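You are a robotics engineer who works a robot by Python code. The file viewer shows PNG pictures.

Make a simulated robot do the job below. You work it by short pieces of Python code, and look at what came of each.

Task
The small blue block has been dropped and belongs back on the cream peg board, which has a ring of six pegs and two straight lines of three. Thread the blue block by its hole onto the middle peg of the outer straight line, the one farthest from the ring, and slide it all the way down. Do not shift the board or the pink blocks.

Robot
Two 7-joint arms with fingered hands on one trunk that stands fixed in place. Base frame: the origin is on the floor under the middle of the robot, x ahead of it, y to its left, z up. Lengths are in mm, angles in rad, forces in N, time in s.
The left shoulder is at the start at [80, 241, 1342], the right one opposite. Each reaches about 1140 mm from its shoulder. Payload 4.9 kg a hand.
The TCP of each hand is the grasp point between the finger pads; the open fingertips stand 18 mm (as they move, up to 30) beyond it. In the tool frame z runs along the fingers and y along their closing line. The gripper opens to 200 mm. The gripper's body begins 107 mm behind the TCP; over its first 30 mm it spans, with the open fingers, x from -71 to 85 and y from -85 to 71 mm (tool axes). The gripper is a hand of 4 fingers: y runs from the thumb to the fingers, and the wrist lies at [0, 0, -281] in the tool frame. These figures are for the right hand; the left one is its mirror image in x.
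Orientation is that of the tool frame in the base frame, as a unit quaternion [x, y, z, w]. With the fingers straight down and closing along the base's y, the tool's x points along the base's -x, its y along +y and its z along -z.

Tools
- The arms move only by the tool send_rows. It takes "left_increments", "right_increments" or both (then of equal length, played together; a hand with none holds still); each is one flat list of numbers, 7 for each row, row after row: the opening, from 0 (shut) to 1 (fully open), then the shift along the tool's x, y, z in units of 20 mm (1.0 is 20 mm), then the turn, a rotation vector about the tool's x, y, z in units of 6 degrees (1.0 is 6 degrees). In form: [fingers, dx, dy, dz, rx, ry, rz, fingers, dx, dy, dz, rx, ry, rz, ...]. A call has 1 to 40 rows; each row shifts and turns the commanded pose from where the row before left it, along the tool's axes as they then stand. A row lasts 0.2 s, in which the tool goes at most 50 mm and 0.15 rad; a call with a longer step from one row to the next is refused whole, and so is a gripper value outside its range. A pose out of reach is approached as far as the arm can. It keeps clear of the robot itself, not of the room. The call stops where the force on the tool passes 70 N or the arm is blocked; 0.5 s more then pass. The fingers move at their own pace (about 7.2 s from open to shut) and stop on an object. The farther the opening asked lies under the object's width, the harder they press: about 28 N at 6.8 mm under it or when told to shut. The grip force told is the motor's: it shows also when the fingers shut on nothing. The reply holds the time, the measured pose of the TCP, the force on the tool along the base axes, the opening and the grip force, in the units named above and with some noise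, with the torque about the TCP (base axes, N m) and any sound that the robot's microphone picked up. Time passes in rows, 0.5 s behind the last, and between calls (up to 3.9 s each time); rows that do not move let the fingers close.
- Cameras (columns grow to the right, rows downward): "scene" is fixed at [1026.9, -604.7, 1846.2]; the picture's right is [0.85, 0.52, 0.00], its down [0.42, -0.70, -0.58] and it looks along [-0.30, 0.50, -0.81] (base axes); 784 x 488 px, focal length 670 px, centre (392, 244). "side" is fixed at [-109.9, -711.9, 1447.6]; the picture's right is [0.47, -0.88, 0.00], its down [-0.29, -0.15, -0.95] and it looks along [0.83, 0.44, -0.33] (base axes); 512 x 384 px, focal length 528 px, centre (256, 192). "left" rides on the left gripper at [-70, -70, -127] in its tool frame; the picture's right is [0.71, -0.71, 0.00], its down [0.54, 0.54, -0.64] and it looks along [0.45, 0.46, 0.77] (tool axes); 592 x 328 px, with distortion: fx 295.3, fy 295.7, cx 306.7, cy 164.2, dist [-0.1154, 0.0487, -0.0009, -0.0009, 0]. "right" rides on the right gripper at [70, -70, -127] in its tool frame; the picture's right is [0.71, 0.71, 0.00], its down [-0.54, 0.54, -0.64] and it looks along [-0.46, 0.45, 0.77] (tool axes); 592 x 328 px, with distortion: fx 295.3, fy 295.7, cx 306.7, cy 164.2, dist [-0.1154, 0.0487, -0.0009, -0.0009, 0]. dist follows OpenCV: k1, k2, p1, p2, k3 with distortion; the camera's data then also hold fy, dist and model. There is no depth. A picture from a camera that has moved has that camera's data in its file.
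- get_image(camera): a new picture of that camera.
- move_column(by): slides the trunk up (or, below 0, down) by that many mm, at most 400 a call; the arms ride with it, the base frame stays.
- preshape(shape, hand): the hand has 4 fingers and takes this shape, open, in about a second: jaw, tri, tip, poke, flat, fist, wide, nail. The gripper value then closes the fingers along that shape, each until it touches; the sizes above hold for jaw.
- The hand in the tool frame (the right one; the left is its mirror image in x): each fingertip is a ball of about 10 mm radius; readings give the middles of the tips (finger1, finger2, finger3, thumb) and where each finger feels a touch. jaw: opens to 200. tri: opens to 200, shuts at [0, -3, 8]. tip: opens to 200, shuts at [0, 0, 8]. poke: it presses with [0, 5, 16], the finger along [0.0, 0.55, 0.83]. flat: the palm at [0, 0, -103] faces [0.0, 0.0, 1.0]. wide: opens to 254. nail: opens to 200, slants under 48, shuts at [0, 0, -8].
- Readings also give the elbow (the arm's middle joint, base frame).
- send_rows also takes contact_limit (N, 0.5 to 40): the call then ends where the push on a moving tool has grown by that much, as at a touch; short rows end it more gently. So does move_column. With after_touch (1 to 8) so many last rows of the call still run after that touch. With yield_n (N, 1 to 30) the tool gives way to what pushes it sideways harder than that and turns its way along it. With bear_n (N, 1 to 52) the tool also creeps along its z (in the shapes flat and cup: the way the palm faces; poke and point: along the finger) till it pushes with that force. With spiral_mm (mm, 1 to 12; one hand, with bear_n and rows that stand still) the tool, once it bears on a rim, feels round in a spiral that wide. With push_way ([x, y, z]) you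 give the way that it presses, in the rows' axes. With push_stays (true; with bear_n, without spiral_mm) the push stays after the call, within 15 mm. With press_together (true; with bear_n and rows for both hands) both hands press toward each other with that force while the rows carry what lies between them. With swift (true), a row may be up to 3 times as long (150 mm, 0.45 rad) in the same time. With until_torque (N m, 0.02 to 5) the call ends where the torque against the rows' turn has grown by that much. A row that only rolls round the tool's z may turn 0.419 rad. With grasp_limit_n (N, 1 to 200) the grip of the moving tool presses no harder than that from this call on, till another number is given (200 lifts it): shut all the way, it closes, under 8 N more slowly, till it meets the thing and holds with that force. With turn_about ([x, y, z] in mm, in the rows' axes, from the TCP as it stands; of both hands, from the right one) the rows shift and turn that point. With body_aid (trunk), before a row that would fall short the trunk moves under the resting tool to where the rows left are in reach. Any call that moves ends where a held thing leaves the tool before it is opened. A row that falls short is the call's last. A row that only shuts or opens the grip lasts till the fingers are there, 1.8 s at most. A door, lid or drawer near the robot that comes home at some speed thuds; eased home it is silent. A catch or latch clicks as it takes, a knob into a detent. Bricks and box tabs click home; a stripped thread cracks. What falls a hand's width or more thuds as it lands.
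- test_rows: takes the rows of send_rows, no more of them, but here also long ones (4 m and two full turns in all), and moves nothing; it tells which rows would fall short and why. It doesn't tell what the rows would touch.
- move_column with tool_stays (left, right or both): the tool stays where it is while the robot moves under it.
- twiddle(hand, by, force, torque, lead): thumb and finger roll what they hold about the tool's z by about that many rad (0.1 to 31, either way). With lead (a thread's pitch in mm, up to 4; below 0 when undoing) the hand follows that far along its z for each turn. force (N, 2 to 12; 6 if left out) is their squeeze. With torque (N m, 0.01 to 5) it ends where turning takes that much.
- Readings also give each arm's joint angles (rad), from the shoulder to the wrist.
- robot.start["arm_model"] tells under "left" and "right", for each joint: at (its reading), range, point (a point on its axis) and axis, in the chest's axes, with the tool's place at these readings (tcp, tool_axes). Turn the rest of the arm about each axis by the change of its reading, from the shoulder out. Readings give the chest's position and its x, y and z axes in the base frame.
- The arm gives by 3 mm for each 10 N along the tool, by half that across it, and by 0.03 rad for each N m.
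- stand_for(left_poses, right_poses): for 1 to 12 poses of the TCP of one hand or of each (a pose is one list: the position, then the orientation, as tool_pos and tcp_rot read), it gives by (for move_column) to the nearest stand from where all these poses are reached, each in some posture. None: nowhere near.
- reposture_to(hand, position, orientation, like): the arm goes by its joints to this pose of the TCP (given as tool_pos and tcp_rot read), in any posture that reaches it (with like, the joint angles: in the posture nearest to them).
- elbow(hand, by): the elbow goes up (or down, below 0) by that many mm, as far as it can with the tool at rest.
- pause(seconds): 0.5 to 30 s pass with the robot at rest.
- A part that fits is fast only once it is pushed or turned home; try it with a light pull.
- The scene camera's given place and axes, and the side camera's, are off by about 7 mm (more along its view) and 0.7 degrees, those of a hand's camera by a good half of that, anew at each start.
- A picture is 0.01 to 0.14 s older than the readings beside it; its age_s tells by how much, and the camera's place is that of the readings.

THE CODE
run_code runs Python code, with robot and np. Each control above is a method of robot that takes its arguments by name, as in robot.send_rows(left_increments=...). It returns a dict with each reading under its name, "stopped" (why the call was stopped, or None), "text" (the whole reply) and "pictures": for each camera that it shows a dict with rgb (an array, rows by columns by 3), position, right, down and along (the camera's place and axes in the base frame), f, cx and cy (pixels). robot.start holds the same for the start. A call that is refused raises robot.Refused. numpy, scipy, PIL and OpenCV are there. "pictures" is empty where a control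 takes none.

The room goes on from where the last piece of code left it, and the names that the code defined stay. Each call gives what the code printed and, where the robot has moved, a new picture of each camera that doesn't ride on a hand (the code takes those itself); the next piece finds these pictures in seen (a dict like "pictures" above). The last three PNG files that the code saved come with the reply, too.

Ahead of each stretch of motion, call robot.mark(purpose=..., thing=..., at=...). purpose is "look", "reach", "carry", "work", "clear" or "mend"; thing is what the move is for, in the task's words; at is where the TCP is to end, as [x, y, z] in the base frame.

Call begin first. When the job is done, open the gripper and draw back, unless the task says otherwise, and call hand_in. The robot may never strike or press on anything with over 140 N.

Request:
begin()

```text
The code runs in /workdir/runs/start0.
time: 0.0
left_tool_pos: [775.9, 194.6, 1159.1]
left_tcp_rot: [0.0, 1.0, 0.0, -0.001]
left_wrist_force: [-0.5, 0.3, 0.6]
left_wrist_torque: [-0.02, 0.0, 0.01]
left_grip_width: 199.9
left_grasp_force: 0.0
left_shape: jaw
left_fingertips: [[-109.8, 0.9, 7.7], [-0.5, 109.6, 8.0], [110.3, 0.2, 7.8], [-0.6, -110.8, 7.8]]
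left_joint angles: [0.618, 1.569, -1.339, 1.454, -1.604, 1.799, -0.738]
left_elbow: [468.1, 468.2, 1352.5]
right_tool_pos: [381.0, -650.3, 1211.0]
right_tcp_rot: [0.0, 1.0, 0.0, -0.001]
right_wrist_force: [1.1, -0.8, -0.2]
right_wrist_torque: [-0.01, 0.03, 0.03]
right_grip_width: 199.9
right_grasp_force: 0.0
right_shape: jaw
right_fingertips: [[109.3, -0.4, 6.9], [0.4, 109.6, 7.3], [-108.6, -0.3, 7.7], [-0.5, -110.0, 8.2]]
right_joint angles: [-0.052, 1.848, 1.403, 2.025, 1.251, 1.597, -0.429]
right_elbow: [510.4, -258.2, 1469.6]
trunk travel left (down, up): [-360.0, 480.0]
chest position: [7.1, -1.0, 1341.5]
chest axes: [[1.0, -0.0002, -0.0051], [0.0002, 1.0, 0.0004], [0.0051, -0.0004, 1.0]]
at 0 s; pictures: scene, side
```

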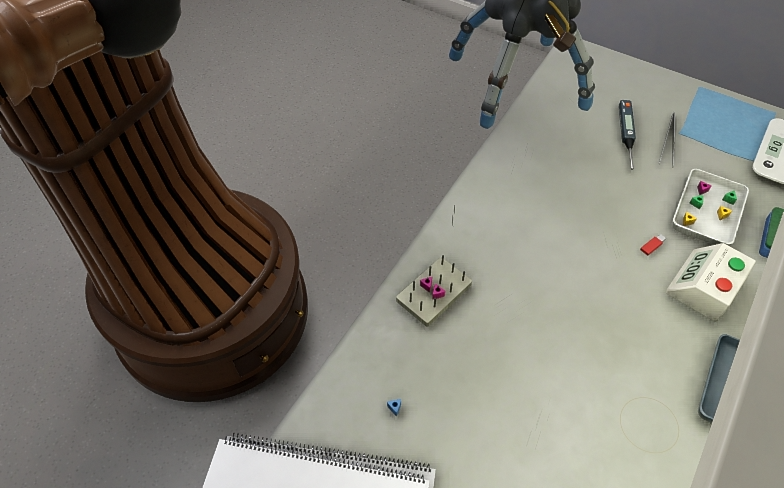

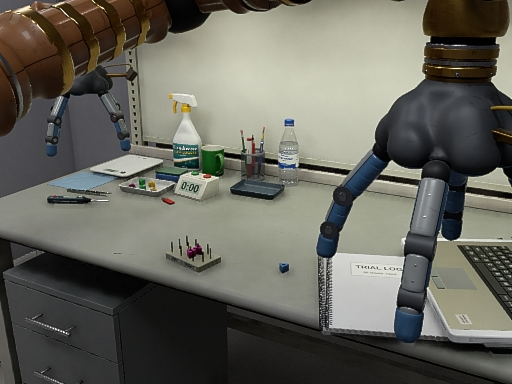

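```python
from PIL import Image
import cv2
print(robot.start.keys())
P=robot.start['pictures']
for k,v in P.items():
    print(k,{a:b for a,b in v.items() if a!='rgb'})
def crop(p,box,s,name):
    im=Image.fromarray(p['rgb'] if isinstance(p,dict) else p).crop(box)
    im=im.resize((im.width*s,im.height*s),Image.BICUBIC); im.save(name)
crop(P['scene'],(370,235,500,430),6,'a.png')
crop(P['side'],(150,220,310,290),7,'b.png')
print(robot.start['arm_model'])
```

```text
dict_keys(['stopped', 'text', 'time', 'left_tool_pos', 'left_tcp_rot', 'left_wrist_force', 'left_wrist_torque', 'left_grip_width', 'left_grasp_force', 'left_shape', 'left_fingertips', 'left_joint angles', 'left_elbow', 'right_tool_pos', 'right_tcp_rot', 'right_wrist_force', 'right_wrist_torque', 'right_grip_width', 'right_grasp_force', 'right_shape', 'right_fingertips', 'right_joint angles', 'right_elbow', 'trunk travel left (down, up)', 'chest position', 'chest axes', 'pictures', 'arm_model'])
scene {'position': array([1026.9, -604.7, 1846.2]), 'right': array([0.854 , 0.5203, 0.    ]), 'down': array([ 0.4238, -0.6957, -0.58  ]), 'along': array([-0.3017,  0.4953, -0.8146]), 'f': 670.4, 'cx': 392.0, 'cy': 244.0, 'age_s': 0.104}
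right {'position': array([ 311.9, -720.7, 1338.2]), 'right': array([-0.7065,  0.7077,  0.0011]), 'down': array([0.5429, 0.541 , 0.6422]), 'along': array([ 0.454 ,  0.4544, -0.7665]), 'f': 295.3, 'cx': 306.7, 'cy': 164.2, 'fy': 295.7, 'dist': array([-0.1154,  0.0487, -0.0009, -0.0009,  0.    ]), 'model': 'radial', 'age_s': 0.032}
left {'position': array([ 847.4,  127.5, 1285. ]), 'right': array([-7.074e-01, -7.068e-01, -6.000e-04]), 'down': array([-0.5412,  0.5412,  0.6436]), 'along': array([-0.4546,  0.4556, -0.7653]), 'f': 295.3, 'cx': 306.7, 'cy': 164.2, 'fy': 295.7, 'dist': array([-0.1154,  0.0487, -0.0009, -0.0009,  0.    ]), 'model': 'radial', 'age_s': 0.048}
side {'position': array([-109.9, -711.9, 1447.6]), 'right': array([ 0.469 , -0.8832,  0.    ]), 'down': array([-0.2877, -0.1528, -0.9455]), 'along': array([ 0.835 ,  0.4434, -0.3258]), 'f': 527.5, 'cx': 256.0, 'cy': 192.0, 'age_s': 0.08}
{'left': {'at': [0.61732, 1.56835, -1.33814, 1.45456, -1.60396, 1.79909, -0.7381], 'range': [[-1.8675, 1.8675], [-1.15192, 2.16421], [-2.56563, 2.56563], [0.03491, 2.56563], [-2.86234, 2.86234], [-2.00713, 2.00713], [-3.00197, 3.00197]], 'point': [[72.6, 241.5, 110.8], [73.1, 241.4, 0.4], [182.5, 319.1, 0.7], [461.1, 467.4, 10.8], [578.2, 399.8, 40.4], [761.6, 197.6, 105.6], [762.2, 197.6, 35.6]], 'axis': [[-0.0051, 0.0004, 1.0], [0.5788, -0.8155, 0.0033], [-0.8155, -0.5788, -0.0016], [0.1365, -0.1897, -0.9723], [-0.6533, 0.7206, -0.2323], [0.7398, 0.6728, 0.0067], [-0.0091, 0.0001, 1.0]], 'slides': [False, False, False, False, False, False, False], 'tcp': [764.2, 197.6, -175.1], 'tool_axes': [[-1.0, 0.0001, -0.0091], [0.0001, 1.0, -0.0001], [0.0091, -0.0001, -1.0]]}, 'right': {'at': [-0.05219, 1.84883, 1.40307, 2.02528, 1.25175, 1.5961, -0.42953], 'range': [[-1.8675, 1.8675],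 [-1.15192, 2.16421], [-2.56563, 2.56563], [0.03491, 2.56563], [-2.86234, 2.86234], [-2.00713, 2.00713], [-3.00197, 3.00197]], 'point': [[72.6, -240.4, 110.9], [73.1, -240.5, 0.6], [201.8, -233.7, 38.1], [502.1, -258.9, 132.2], [482.8, -395.0, 148.4], [365.9, -650.1, 154.6], [366.5, -650.1, 84.6]], 'axis': [[0.0051, -0.0004, -1.0], [0.0521, -0.9986, 0.0006], [0.9589, 0.0502, 0.2794], [0.2838, -0.1529, -0.9466], [-0.4167, -0.9088, 0.0219], [0.9091, -0.4166, 0.0086], [0.0092, -0.0004, -1.0]], 'slides': [False, False, False, False, False, False, False], 'tcp': [368.5, -650.2, -126.1], 'tool_axes': [[-1.0, 0.0001, -0.0092], [0.0001, 1.0, -0.0004], [0.0092, -0.0004, -1.0]]}}
at 0 s; pictures: a.png, b.png
```

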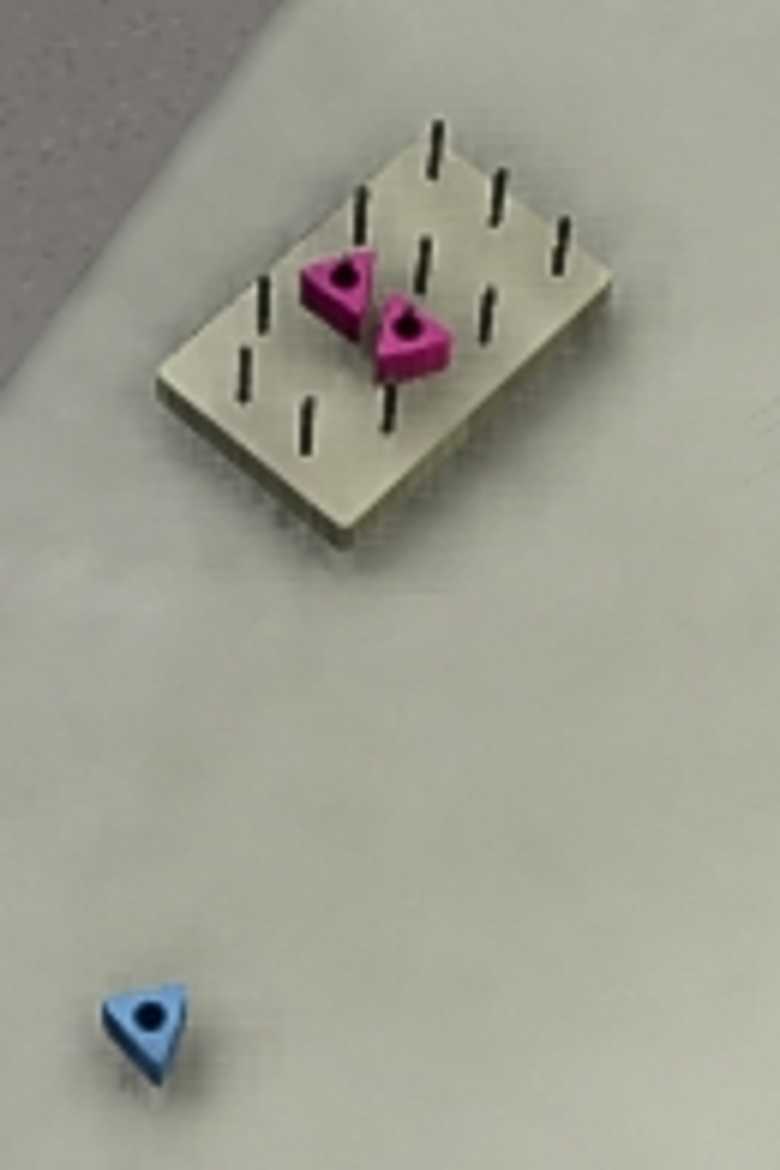

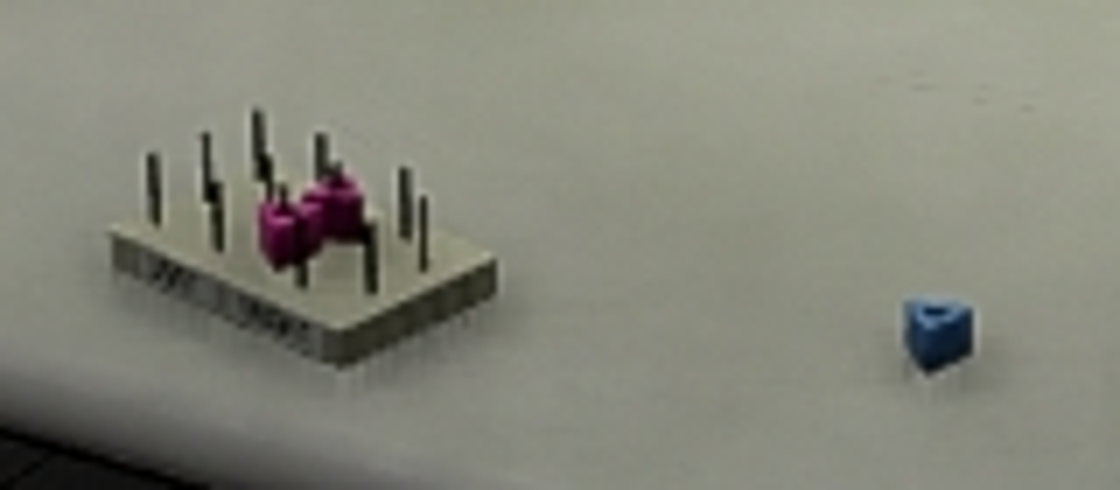

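```python
from scipy.spatial.transform import Rotation as R
def ray(p,uv):
    u,v=uv
    if 'dist' in p:
        K=np.array([[p['f'],0,p['cx']],[0,p['fy'],p['cy']],[0,0,1]])
        x,y=cv2.undistortPointsIter(np.array([[[u,v]]],float),K,np.array(p['dist']),None,None,(3,100,1e-9))[0,0]
    else:
        x=(u-p['cx'])/p['f'];y=(v-p['cy'])/p['f']
    d=p['right']*x+p['down']*y+p['along']
    return np.array(p['position'],float),d/np.linalg.norm(d)
def proj(p,X):
    X=np.atleast_2d(X)-p['position']
    c=np.stack([X@p['right'],X@p['down'],X@p['along']],1)
    if 'dist' in p:
        K=np.array([[p['f'],0,p['cx']],[0,p['fy'],p['cy']],[0,0,1]])
        return cv2.projectPoints(c,np.zeros(3),np.zeros(3),K,np.array(p['dist']))[0][:,0]
    return c[:,:2]/c[:,2:]*p['f']+[p['cx'],p['cy']]
def tri(rays):
    A=np.zeros((3,3));b=np.zeros(3)
    for o,d in rays:
        M=np.eye(3)-np.outer(d,d);A+=M;b+=M@o
    X=np.linalg.solve(A,b)
    return X,[np.linalg.norm(np.cross(X-o,d)) for o,d in rays]
def onz(p,uv,z):
    o,d=ray(p,uv);return o+d*(z-o[2])/d[2]
np.set_printoptions(precision=2,suppress=True)
sc=lambda x,y:(370+x/6-.5,235+y/6-.5)
sd=lambda x,y:(150+x/7-.5,220+y/7-.5)
pairs={'hole':((149,1016),(934,311)),'cornerL':((157,374),(338,333)),'cornerB':((345,527),(496,259)),'pegtop1':((439,122),(153,153)),'pegtop2':((502,170),(206,132)),'pegtop3':((566,217),(257,109)),'pegb1':((433,179),(157,225)),'r1':((309,398),(423,196)),'r1b':((306,453),(424,270))}
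for k,(a,b) in pairs.items():
    print(k,*tri([ray(P['scene'],sc(*a)),ray(P['side'],sd(*b))]))
Image.fromarray(P['right']['rgb']).resize((1184,656),Image.BICUBIC).save('a.png')
Image.fromarray(P['left']['rgb']).resize((1184,656),Image.BICUBIC).save('b.png')
```

```text
hole [ 834.4  -280.36  922.97] [np.float64(3.2913493027721117), np.float64(3.291349302772096)]
cornerL [ 740.7  -121.67  918.5 ] [np.float64(4.605046265746572), np.float64(4.605046265746647)]
cornerB [ 807.43 -137.17  919.2 ] [np.float64(3.7468146129494544), np.float64(3.746814612949224)]
pegtop1 [773.47 -28.18 946.42] [np.float64(4.39992883993608), np.float64(4.399928839935937)]
pegtop2 [795.63 -33.17 946.3 ] [np.float64(4.277558345339676), np.float64(4.277558345339802)]
pegtop3 [817.67 -38.14 947.1 ] [np.float64(4.242303001277257), np.float64(4.242303001277164)]
pegb1 [773.75 -28.54 920.22] [np.float64(4.99849235828339), np.float64(4.998492358283495)]
r1 [ 787.19 -122.98  946.78] [np.float64(3.6222050740453793), np.float64(3.6222050740454095)]
r1b [ 787.59 -123.03  920.2 ] [np.float64(4.40901962327805), np.float64(4.409019623278004)]
at 0 s; pictures: a.png, b.png
```

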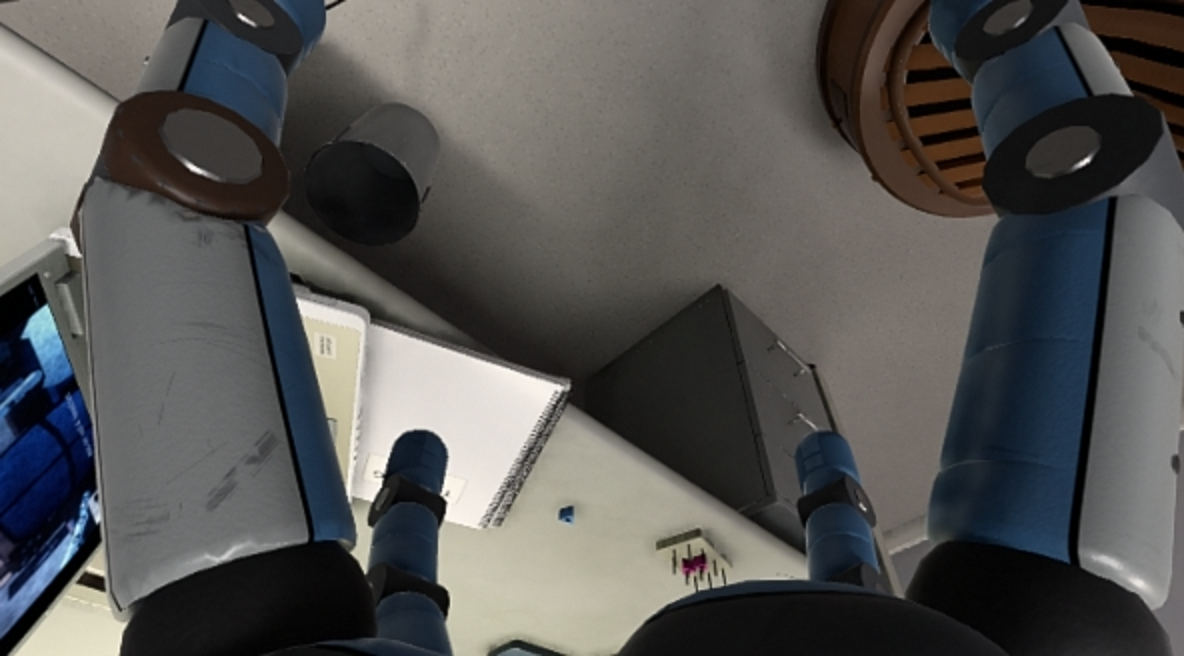

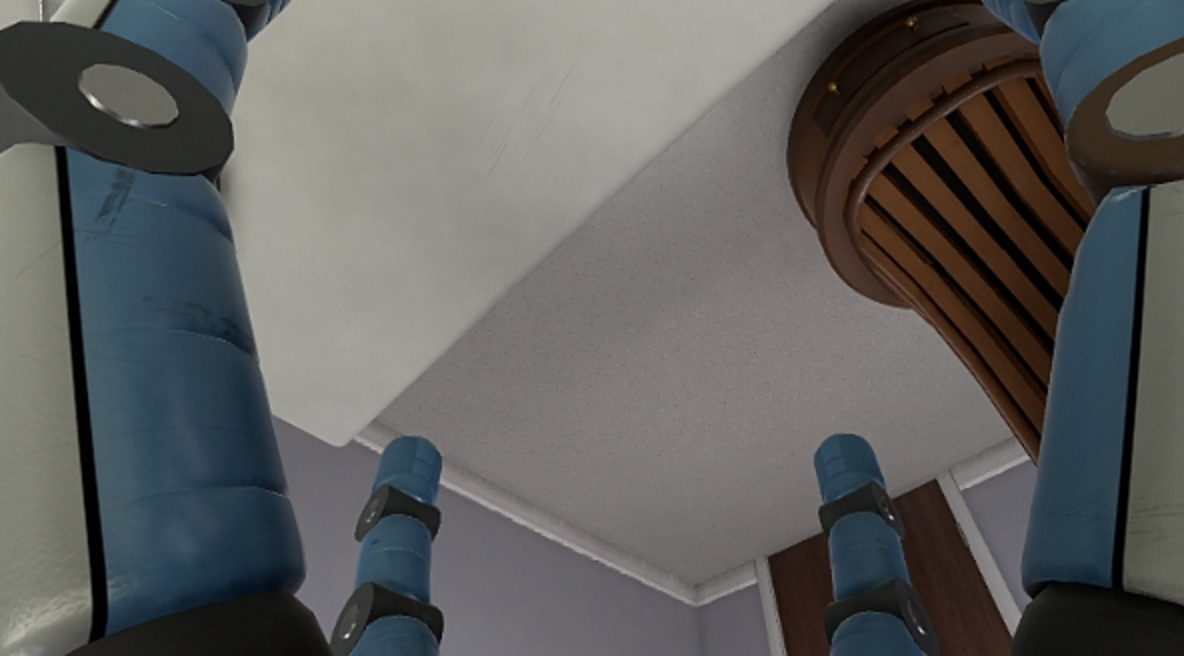

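```python
def avg(cam,n=6):
    ps=[robot.get_image(camera=cam) for i in range(n)]
    pp=[q['pictures'][cam] for q in ps]
    p=dict(pp[-1]); p['f32']=np.mean([q['rgb'].astype(float) for q in pp],0); p['rgb']=p['f32'].round().astype(np.uint8)
    for k in ('position','right','down','along'): p[k]=np.mean([q[k] for q in pp],0)
    p['replies']=[{k:v for k,v in q.items() if k!='pictures'} for q in ps]
    return p
S0=avg('scene',8);D0=avg('side',8);H0=avg('right',4)
print(S0['replies'][-1])
crop(S0,(380,392,410,422),30,'a.png')
crop(S0,(392,248,478,330),12,'b.png')
crop(D0,(272,256,296,280),30,'c.png')
```

```text
{'stopped': None, 'text': 'taken', 'taken': ''}
at 0 s; pictures: a.png, b.png, c.png
```

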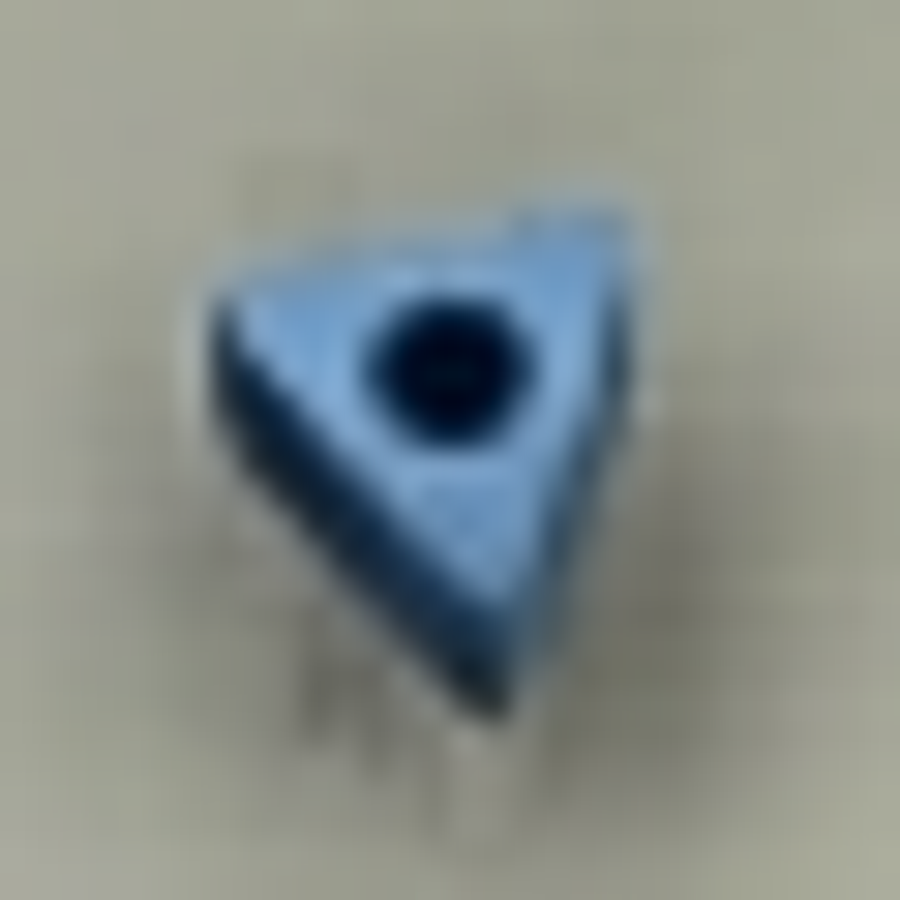

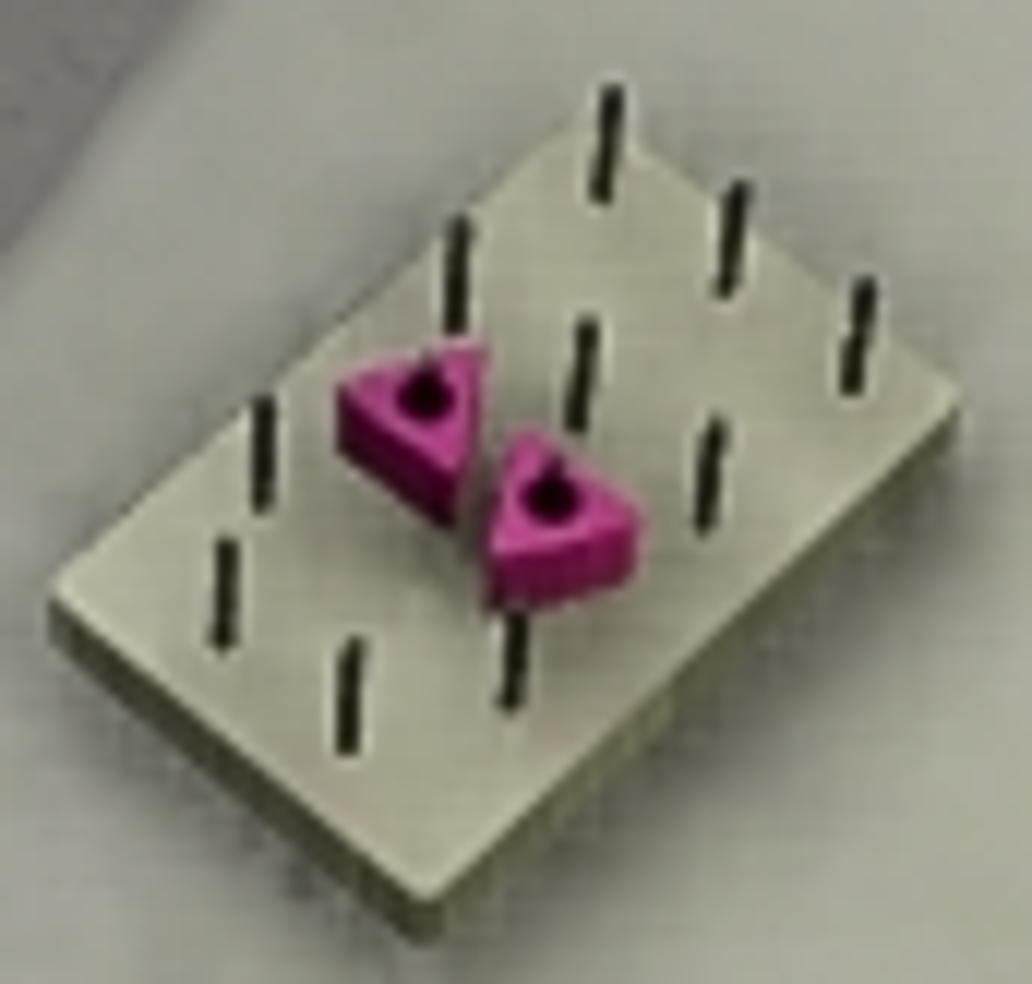

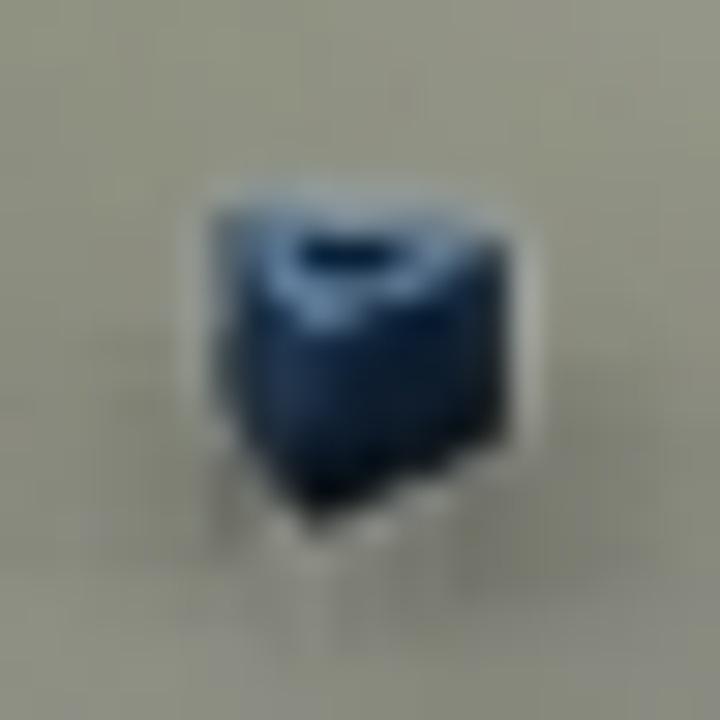

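```python
c1=lambda x,y:(380+x/30-.5,392+y/30-.5)
c2=lambda x,y:(392+x/12-.5,248+y/12-.5)
c3=lambda x,y:(272+x/30-.5,256+y/30-.5)
hc=onz(S0,c1(450,372),923)
for v in [(215,280),(628,205),(505,620),(368,372),(533,372)]:
    X=onz(S0,c1(*v),923)-hc; print(X,np.linalg.norm(X),np.degrees(np.arctan2(X[1],X[0])))
print(hc)
pb={'o1':(600,198),'o2':(725,292),'o3':(852,388),'i1':(455,330),'i2':(577,428),'i3':(705,527),'r1':(262,508),'r2':(223,644),'r3':(347,749),'r4':(511,706)}
pt={'o1':(613,92),'o2':(739,187),'o3':(866,283),'i1':(461,222),'i2':(588,321),'i3':(716,422),'r1':(264,402),'r2':(227,542),'r3':(353,643)}
o2=onz(S0,c2(*pb['o2']),920)
for k in pb:
    X=onz(S0,c2(*pb[k]),920); print(k,X,X-o2,np.linalg.norm(X-o2), onz(S0,c2(*pt[k]),946.5) if k in pt else '')
for v in [(50,592),(428,900),(962,398),(590,120)]: print(onz(S0,c2(*v),920))
a=onz(D0,c3(320,335),923);print(a); 
o,d=ray(D0,c3(320,535)); t=(a[:2]-o[:2])@d[:2]/(d[:2]@d[:2]); print(o+t*d)
crop(D0,(300,60,512,360),4,'a.png')
crop(S0,(430,0,620,140),6,'b.png')
```

```text
[-12.11  -1.92   0.  ] 12.262584207923531 -170.9995440773578
[ 2.96 11.74  0.  ] 12.106899741608895 75.8410528354808
[ 8.7  -9.27  0.  ] 12.71137800903538 -46.83685838471367
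[-3.37 -2.06  0.  ] 3.9499873310209432 -148.64811321836638
[3.41 2.08 0.  ] 3.99815790822836 31.351886781634313
[ 835.63 -283.73  923.  ]
o1 [775.28 -33.59 920.  ] [-22.16   4.66   0.  ] 22.641659421903068 [775.63 -33.87 946.5 ]
o2 [797.44 -38.26 920.  ] [0. 0. 0.] 0.0 [797.59 -38.64 946.5 ]
o3 [819.62 -42.99 920.  ] [22.18 -4.73  0.  ] 22.683472205665424 [819.39 -43.41 946.5 ]
i1 [768.84 -62.94 920.  ] [-28.6  -24.68   0.  ] 37.77816445687992 [768.43 -63.03 946.5 ]
i2 [790.76 -68.09 920.  ] [ -6.68 -29.83   0.  ] 30.570959026343257 [790.63 -68.   946.5 ]
i3 [813.08 -72.87 920.  ] [ 15.65 -34.62   0.  ] 37.98725199646869 [812.72 -73.09 946.5 ]
r1 [ 760.67 -101.3   920.  ] [-36.77 -63.05   0.  ] 72.98415862101545 [ 760.24 -101.41  946.5 ]
r2 [ 766.93 -122.33  920.  ] [-30.51 -84.07   0.  ] 89.43216793406377 [ 767.01 -122.57  946.5 ]
r3 [ 789.06 -127.64  920.  ] [ -8.38 -89.38   0.  ] 89.77688845230385 [ 788.66 -127.24  946.5 ]
r4 [ 804.36 -110.66  920.  ] [  6.92 -72.41   0.  ] 72.73496248027125 
[ 743.08 -127.43  920.  ]
[ 809.36 -141.73  920.  ]
[833.15 -36.63 920.  ]
[767.77 -22.87 920.  ]
[ 823.2  -280.52  923.  ]
[ 823.3  -280.75  906.89]
at 0 s; pictures: a.png, b.png
```

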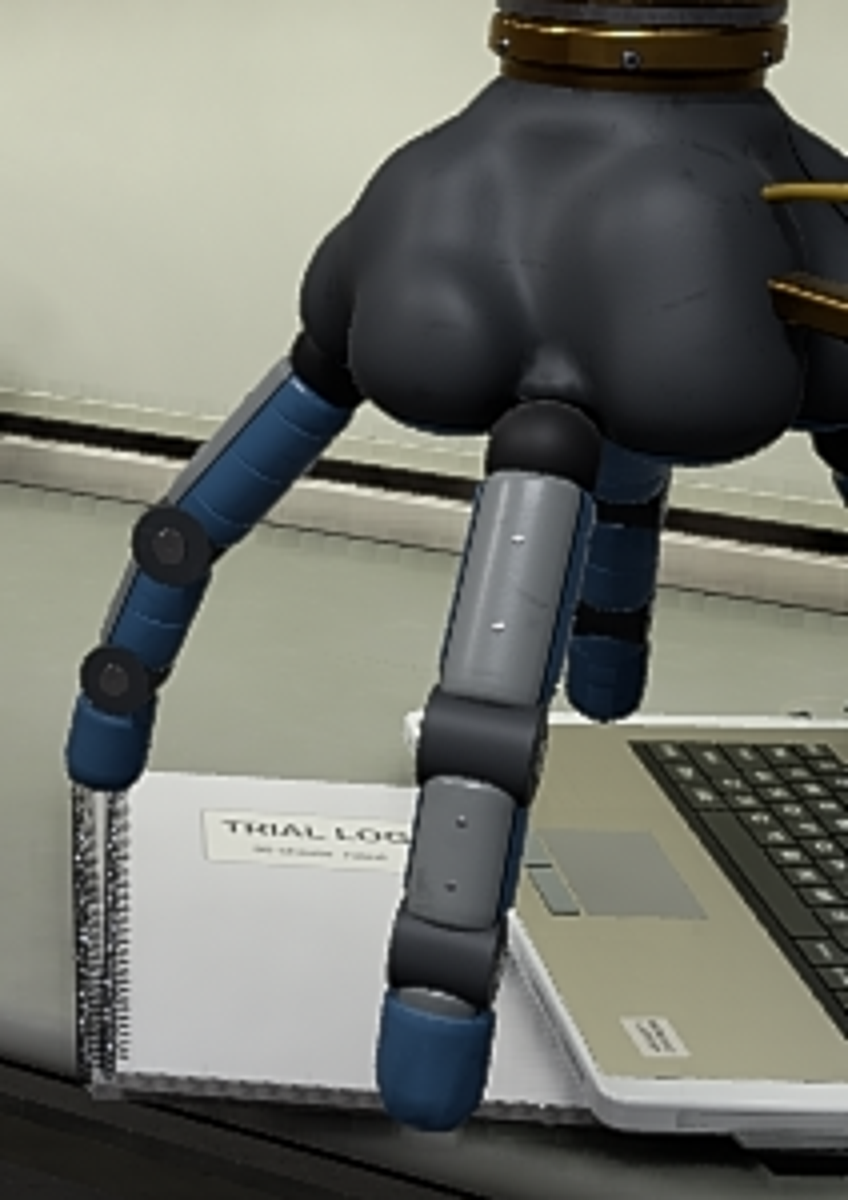

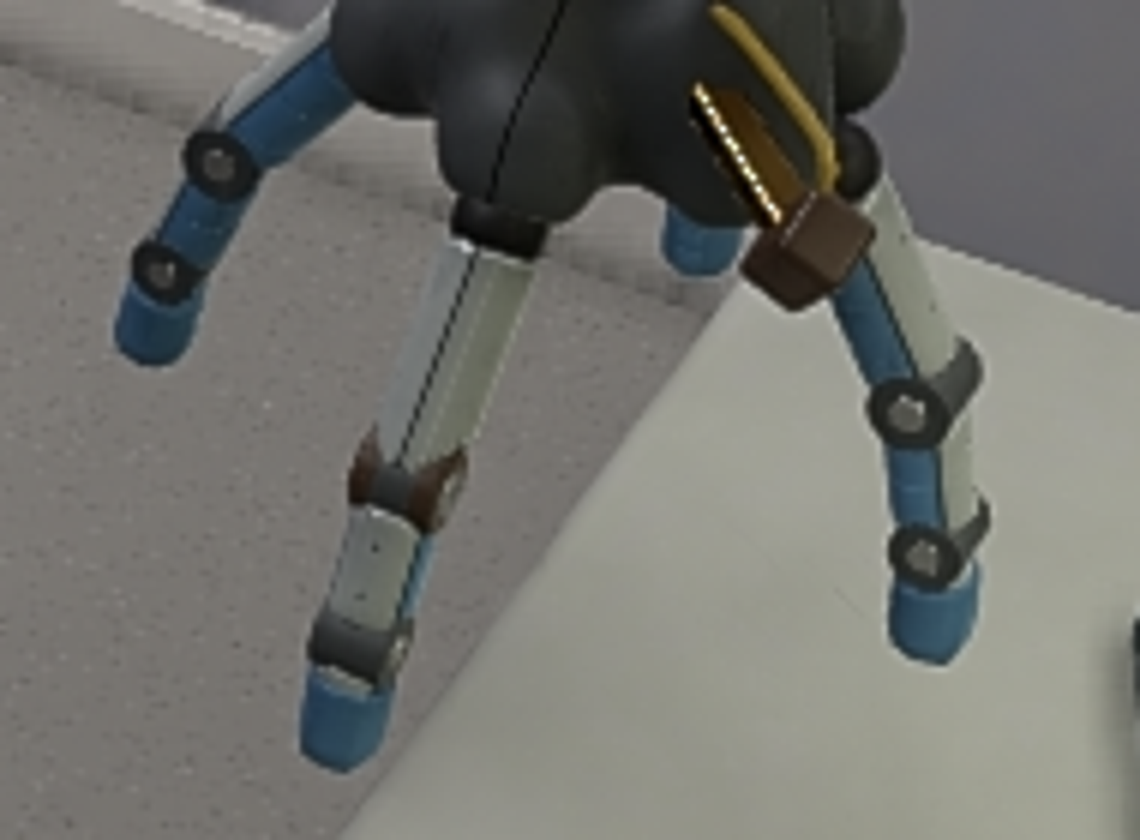

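```python
from scipy.spatial.transform import Slerp
for i in range(3):
    q=robot.get_image(camera='right')['pictures']['right']; print(q['position'],np.round(q['along'],4).tolist(),np.round(q['right'],4).tolist())
def Ry(deg): # fingers down, tool y at this base angle
    return R.from_euler('z',deg-90,degrees=True)*R.from_quat([0,1,0,0])
cmd={'p':np.array(robot.start['right_tool_pos'],float),'R':R.from_quat(robot.start['right_tcp_rot'])}
def rows_from(poses,grips):
    p,Rc=cmd['p'].copy(),cmd['R'];out=[]
    for (pn,Rn),g in zip(poses,grips):
        d=Rc.inv().apply(pn-p)/20; r=np.degrees((Rc.inv()*Rn).as_rotvec())/6
        out+=[float(g)]+d.tolist()+r.tolist(); p,Rc=pn,Rn
    return out
def bez(ctrl,Rn,n,ease=True):
    from math import comb
    pts=[cmd['p']]+[np.array(c,float) for c in ctrl];m=len(pts)-1
    tt=np.linspace(0,1,400)
    C=sum(comb(m,i)*((1-tt)**(m-i)*tt**i)[:,None]*pts[i] for i in range(m+1))
    L=np.r_[0,np.cumsum(np.linalg.norm(np.diff(C,axis=0),axis=1))]
    s=np.arange(1,n+1)/n
    if ease: s=s*s*(3-2*s)
    sl=Slerp([0,1],R.concatenate([cmd['R'],Rn]))
    return [(np.array([np.interp(a*L[-1],L,C[:,k]) for k in range(3)]),sl(min(a,1))) for a in s]
def play(poses,g,**kw):
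    global last
    gs=g if hasattr(g,'__len__') else [g]*len(poses)
    last=robot.send_rows(right_increments=rows_from(poses,gs),**kw)
    cmd['p'],cmd['R']=poses[-1][0].copy(),poses[-1][1]
    print('\n'.join(l for l in last['text'].split('\n') if not l.startswith('left')));print('stopped',last['stopped'],'cmd',cmd['p'],np.round(cmd['R'].as_quat(),4).tolist())
    return last
path=bez([(790,-318,1130),(835,-279,1010)],Ry(73),26)
full=path+[(np.array([835,-279,926.]),Ry(73)),(np.array([830,-260,990.]),Ry(73)),(np.array([798,-32,990.]),Ry(44)),(np.array([798,-32,938.]),Ry(44))]
print(robot.test_rows(right_increments=rows_from(full,[.22]*len(full)))['text'])
```

```text
[ 311.9 -720.7 1338.2] [0.454, 0.4544, -0.7665] [-0.7065, 0.7077, 0.0011]
[ 311.9 -720.7 1338.2] [0.454, 0.4544, -0.7665] [-0.7065, 0.7077, 0.0011]
[ 311.9 -720.7 1338.2] [0.454, 0.4544, -0.7665] [-0.7065, 0.7077, 0.0011]
every row is in reach
right fingertips at the last pose, as now bent (base frame): [[722.0, 46.0, 931.0], [876.0, 43.0, 932.0], [873.0, -111.0, 932.0], [718.0, -109.0, 931.0]]
at 0 s; pictures: scene, side
```

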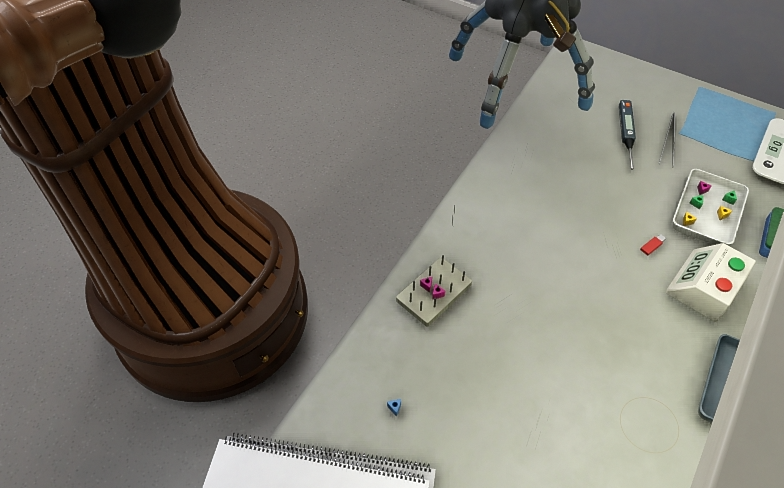

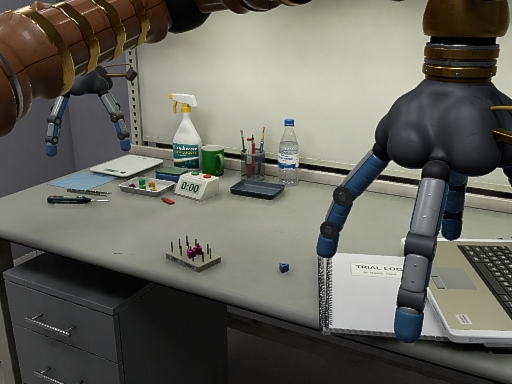

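```python
robot.mark(purpose='reach',thing='small blue block',at=[835,-280,926])
r=robot.preshape(shape='tip',hand='right'); print(r['right_fingertips'],r['right_tool_pos'],r['right_tcp_rot'])
path=bez([(790,-318,1130),(835,-280,1000)],Ry(73),27)
r1=play(path,0.2)
H1=avg('right',6);S1=avg('scene',6);D1=avg('side',6)
Image.fromarray(H1['rgb']).resize((1184,656),Image.BICUBIC).save('a.png')
```

```text
[[144.6, 0.3, -11.7], [0.4, 109.6, 7.3], [-143.3, -0.3, -12.0], [-0.5, -110.0, 8.2]] [381.1, -650.3, 1211.3] [0.0, 1.0, 0.0, -0.001]
time: 7.2
right_tool_pos: [834.3, -281.2, 1003.1]
right_tcp_rot: [0.147, 0.989, -0.002, 0.002]
right_wrist_force: [-0.5, 0.4, 0.0]
right_wrist_torque: [0.02, 0.02, 0.03]
right_grip_width: 38.9
right_grasp_force: 0.0
right_shape: tip
right_fingertips: [[143.3, -0.2, -9.9], [-0.8, 30.4, 8.4], [-142.6, 0.0, -10.9], [0.1, -30.4, 8.7]]
right_joint angles: [-0.541, 1.522, 1.625, 1.243, 1.606, 1.492, 1.161]
right_elbow: [482.4, -45.7, 1316.3]
right joints allow a turn about the tool's z of: [1.745, -4.189]
trunk travel left (down, up): [-360.0, 480.0]
chest position: [9.3, 0.9, 1341.8]
chest axes: [[1.0, 0.0, -0.006], [0.0, 1.0, -0.0011], [0.006, 0.0011, 1.0]]
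stopped None cmd [ 835. -280. 1000.] [0.1478, 0.989, 0.0, -0.0]
at 7 s; pictures: scene, side, a.png
```

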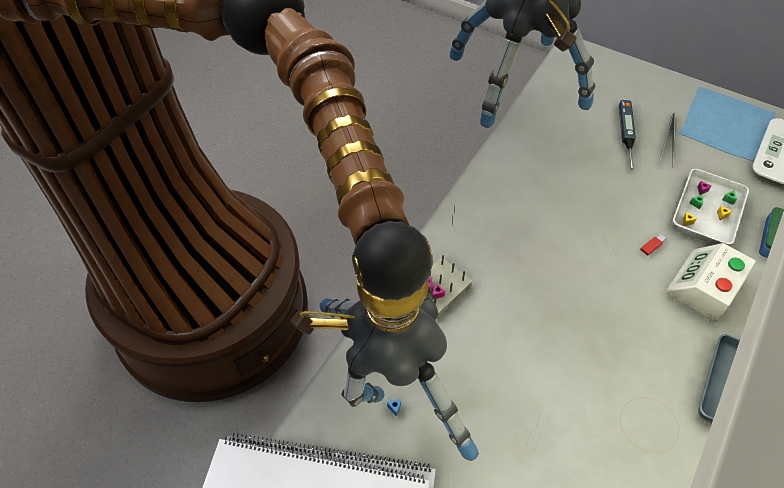

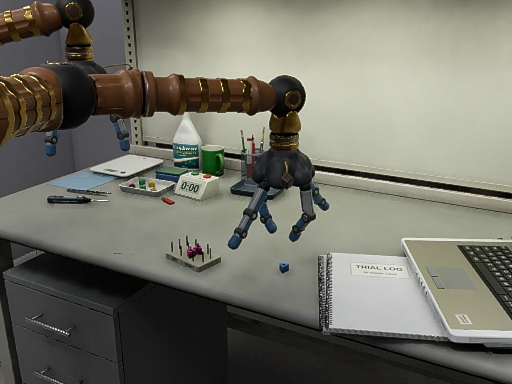

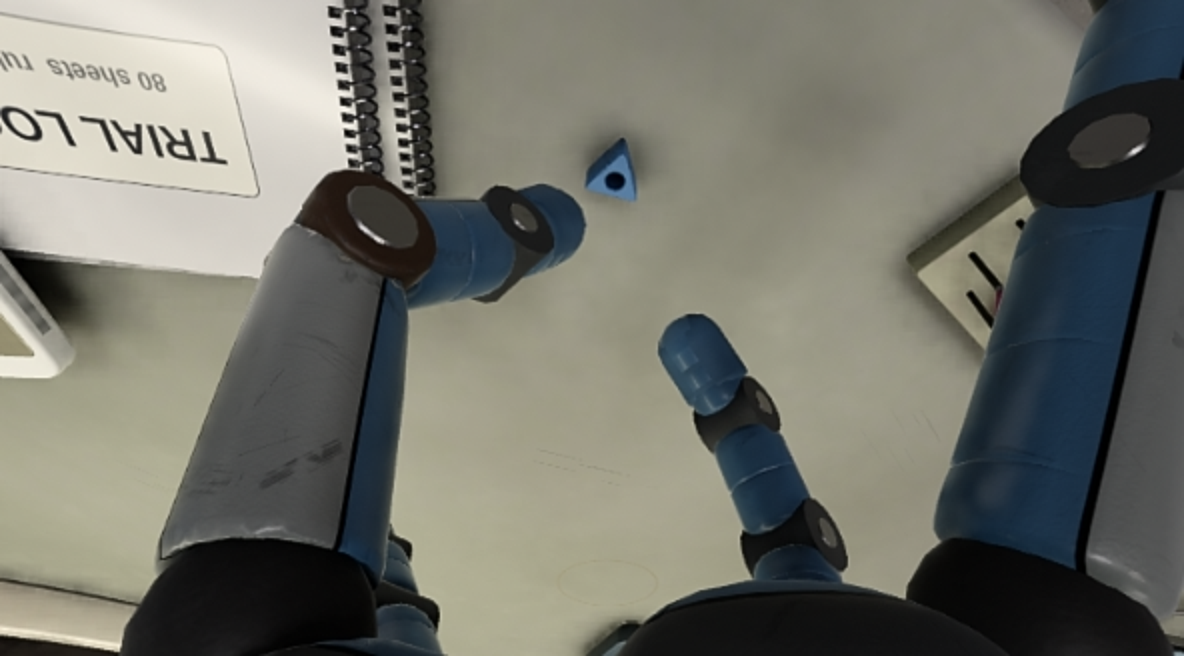

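```python
print({k:np.round(v,4).tolist() for k,v in H1.items() if k in('position','right','down','along')})
print('notebook corner',onz(S0,(434,464),918),onz(S0,(228,434),918))
crop(H1,(285,62,327,108),22,'a.png')
crop(H1,(190,60,430,300),4,'b.png')
crop(D1,(220,170,340,280),8,'c.png')
```

```text
{'position': [745.9, -325.6, 1128.8], 'right': [-0.4718, 0.8818, -0.0057], 'down': [0.6721, 0.3637, 0.6449], 'along': [0.5707, 0.3004, -0.7642]}
notebook corner [ 926.11 -327.98  918.  ] [ 656.65 -442.71  918.  ]
at 7 s; pictures: a.png, b.png, c.png
```

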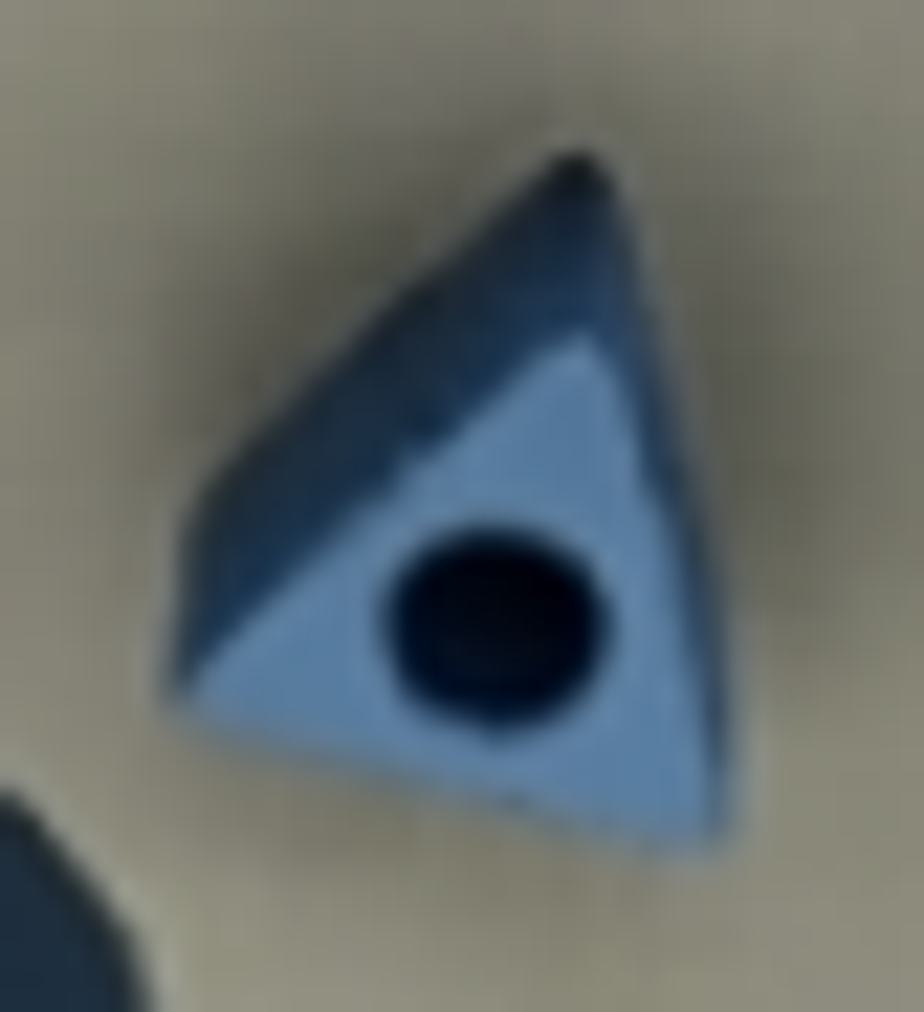

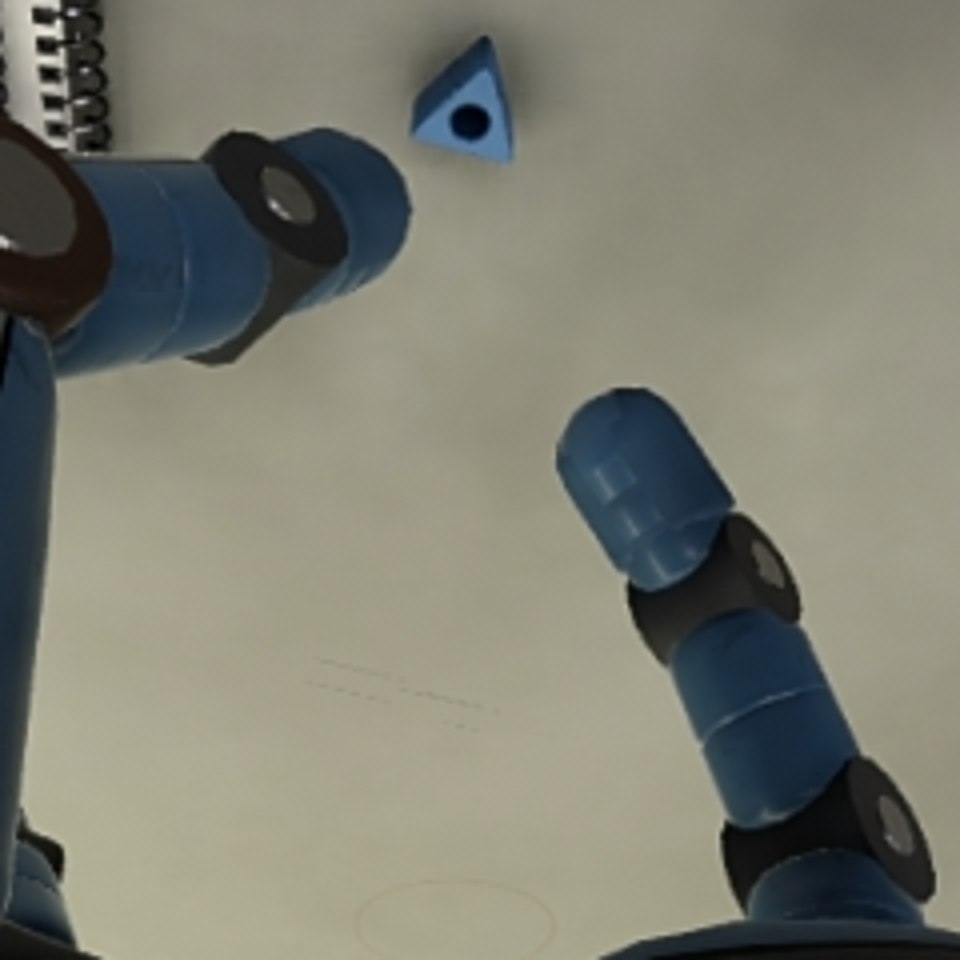

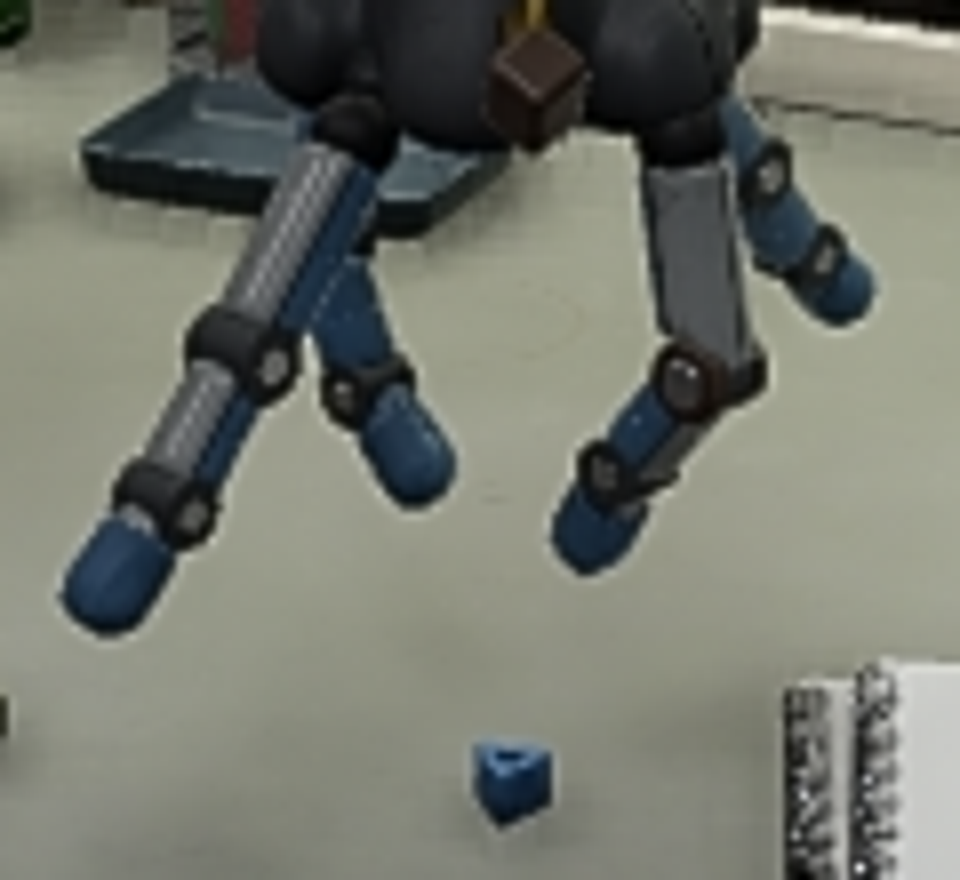

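```python
from scipy.optimize import least_squares
from scipy.ndimage import map_coordinates, gaussian_filter
s40,c40=np.sin(np.radians(40)),np.cos(np.radians(40));h=.5**.5
Rct=R.from_matrix(np.array([[h,h,0],[-c40*h,c40*h,-s40],[-s40*h,s40*h,c40]]).T);pct=np.array([70,-70,-127.])
def camR(p): return R.from_matrix(np.array([p['right'],p['down'],p['along']]).T)
def mk(p,pos,Rc):
    q={k:v for k,v in p.items() if k not in('replies',)};M=Rc.as_matrix();q.update(position=pos,right=M[:,0],down=M[:,1],along=M[:,2]);return q
def toolpose(p):
    Rt=camR(p)*Rct.inv();return p['position']-Rt.apply(pct),Rt
for p,a in((H0,90),(H1,73)):
    t,Rt=toolpose(p);print(t,np.round((Rt*Ry(a).inv()).as_rotvec(),4).tolist())
CT=mk(H1,pct,Rct)
def onplane(p,uv,n,c):
    o,d=ray(p,uv);n=np.array(n,float);return o+d*(c-o@n)/(d@n)
c4=lambda x,y:(190+x/4-.5,60+y/4-.5)
for v in[(288,195),(767,563),(897,826)]: print('joint',onplane(CT,c4(*v),[1,0,0],11))
def edgepts(img,c,r,a0,a1,n=15,w=4):
    out=[]
    for a in np.radians(np.linspace(a0,a1,n)):
        rr=np.arange(r-w,r+w,.1);xs=c[0]+rr*np.cos(a);ys=c[1]+rr*np.sin(a)
        g=map_coordinates(img[...,:3]@[.3,.59,.11],[ys,xs],order=3)
        i=np.argmax(np.abs(np.gradient(g)));out.append((xs[i],ys[i]))
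    return np.array(out)
def fitsphere(p,pts,ang=None):
    D=np.array([ray(p,u)[1] for u in pts])
    def f(x):
        d=ray(p,x[:2])[1];return (np.arccos(D@d)-(x[2] if ang is None else ang))*p['f']
    s=least_squares(f,[*fitsphere.c0,.05],loss='soft_l1',f_scale=.3);return s.x,np.std(s.fun)
tipsH=[(H1,c4(622,452),16.5,155,320,[0,30.2,8.3]),(H1,c4(330,208),20,-100,50,[0,-30.2,8.3]),(H0,(208.5,228),14.5,-170,0,[-109.5,0,7.8]),(H0,(411,228),14,-180,-20,[0,109.6,7.6])]
from PIL import ImageDraw
sheet=Image.new('RGB',(1000,1000))
for i,(p,c,r_,a0,a1,X) in enumerate(tipsH):
    pts=edgepts(p['f32'],c,r_,a0,a1);fitsphere.c0=c
    x,s=fitsphere(CT,pts);dist=np.linalg.norm(X-pct)
    x2,s2=fitsphere(CT,pts,np.arcsin(10/dist))
    print(x[:2],'R',np.sin(x[2])*dist,s,'| fixedR',x2[:2],s2,'pred',proj(CT,np.array(X,float))[0])
    x0,y0=int(c[0])-25,int(c[1])-25
    im=Image.fromarray(p['rgb']).crop((x0,y0,x0+50,y0+50)).resize((500,500),Image.BICUBIC);d=ImageDraw.Draw(im)
    for u in list(pts)+[x[:2]]:
        a,b=(u[0]-x0+.5)*10,(u[1]-y0+.5)*10;d.ellipse((a-2,b-2,a+2,b+2),fill='red')
    sheet.paste(im,(i%2*500,i//2*500))
sheet.save('a.png')
c5=lambda x,y:(285+x/22-.5,62+y/22-.5)
print(onz(H1,c5(497,630),923),tri([ray(H1,c5(497,630)),ray(S0,c1(450,372))]),tri([ray(H1,c5(497,630)),ray(D0,c3(350,255))]))
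crop(S1,(310,285,490,470),6,'b.png')
```

```text
[ 381.8  -650.72 1211.13] [0.0003, 0.0012, -0.0008]
[ 833.84 -279.37 1002.08] [-0.0037, -0.0052, 0.0026]
joint [ 11.   -38.91 -13.13]
joint [11.   51.4  -8.14]
joint [ 11.    70.43 -44.01]
[346.27 174.15] R 10.660677802522567 0.30376705944947713 | fixedR [345.72 172.94] 0.4840827410021878 pred [341.47 172.71]
[271.58 112.59] R 10.593899384009093 0.3402870129176583 | fixedR [272.91 112.26] 0.530800951619516 pred [265.83 111.52]
[209.05 228.41] R 10.586816751829819 0.13852630558943024 | fixedR [209.04 227.42] 0.3285398768436556 pred [203.1 229.1]
[411.76 228.92] R 10.564534167554065 1.0524342388021863 | fixedR [411.67 227.9 ] 1.0064730914320168 pred [410.21 229.29]
[ 834.86 -278.98  923.  ] (array([ 835.34, -280.56,  920.37]), [np.float64(2.165405566738343), np.float64(2.1654055667383596)]) (array([ 834.14, -278.54,  924.  ]), [np.float64(0.7252753594339111), np.float64(0.7252753594337827)])
at 7 s; pictures: a.png, b.png
```

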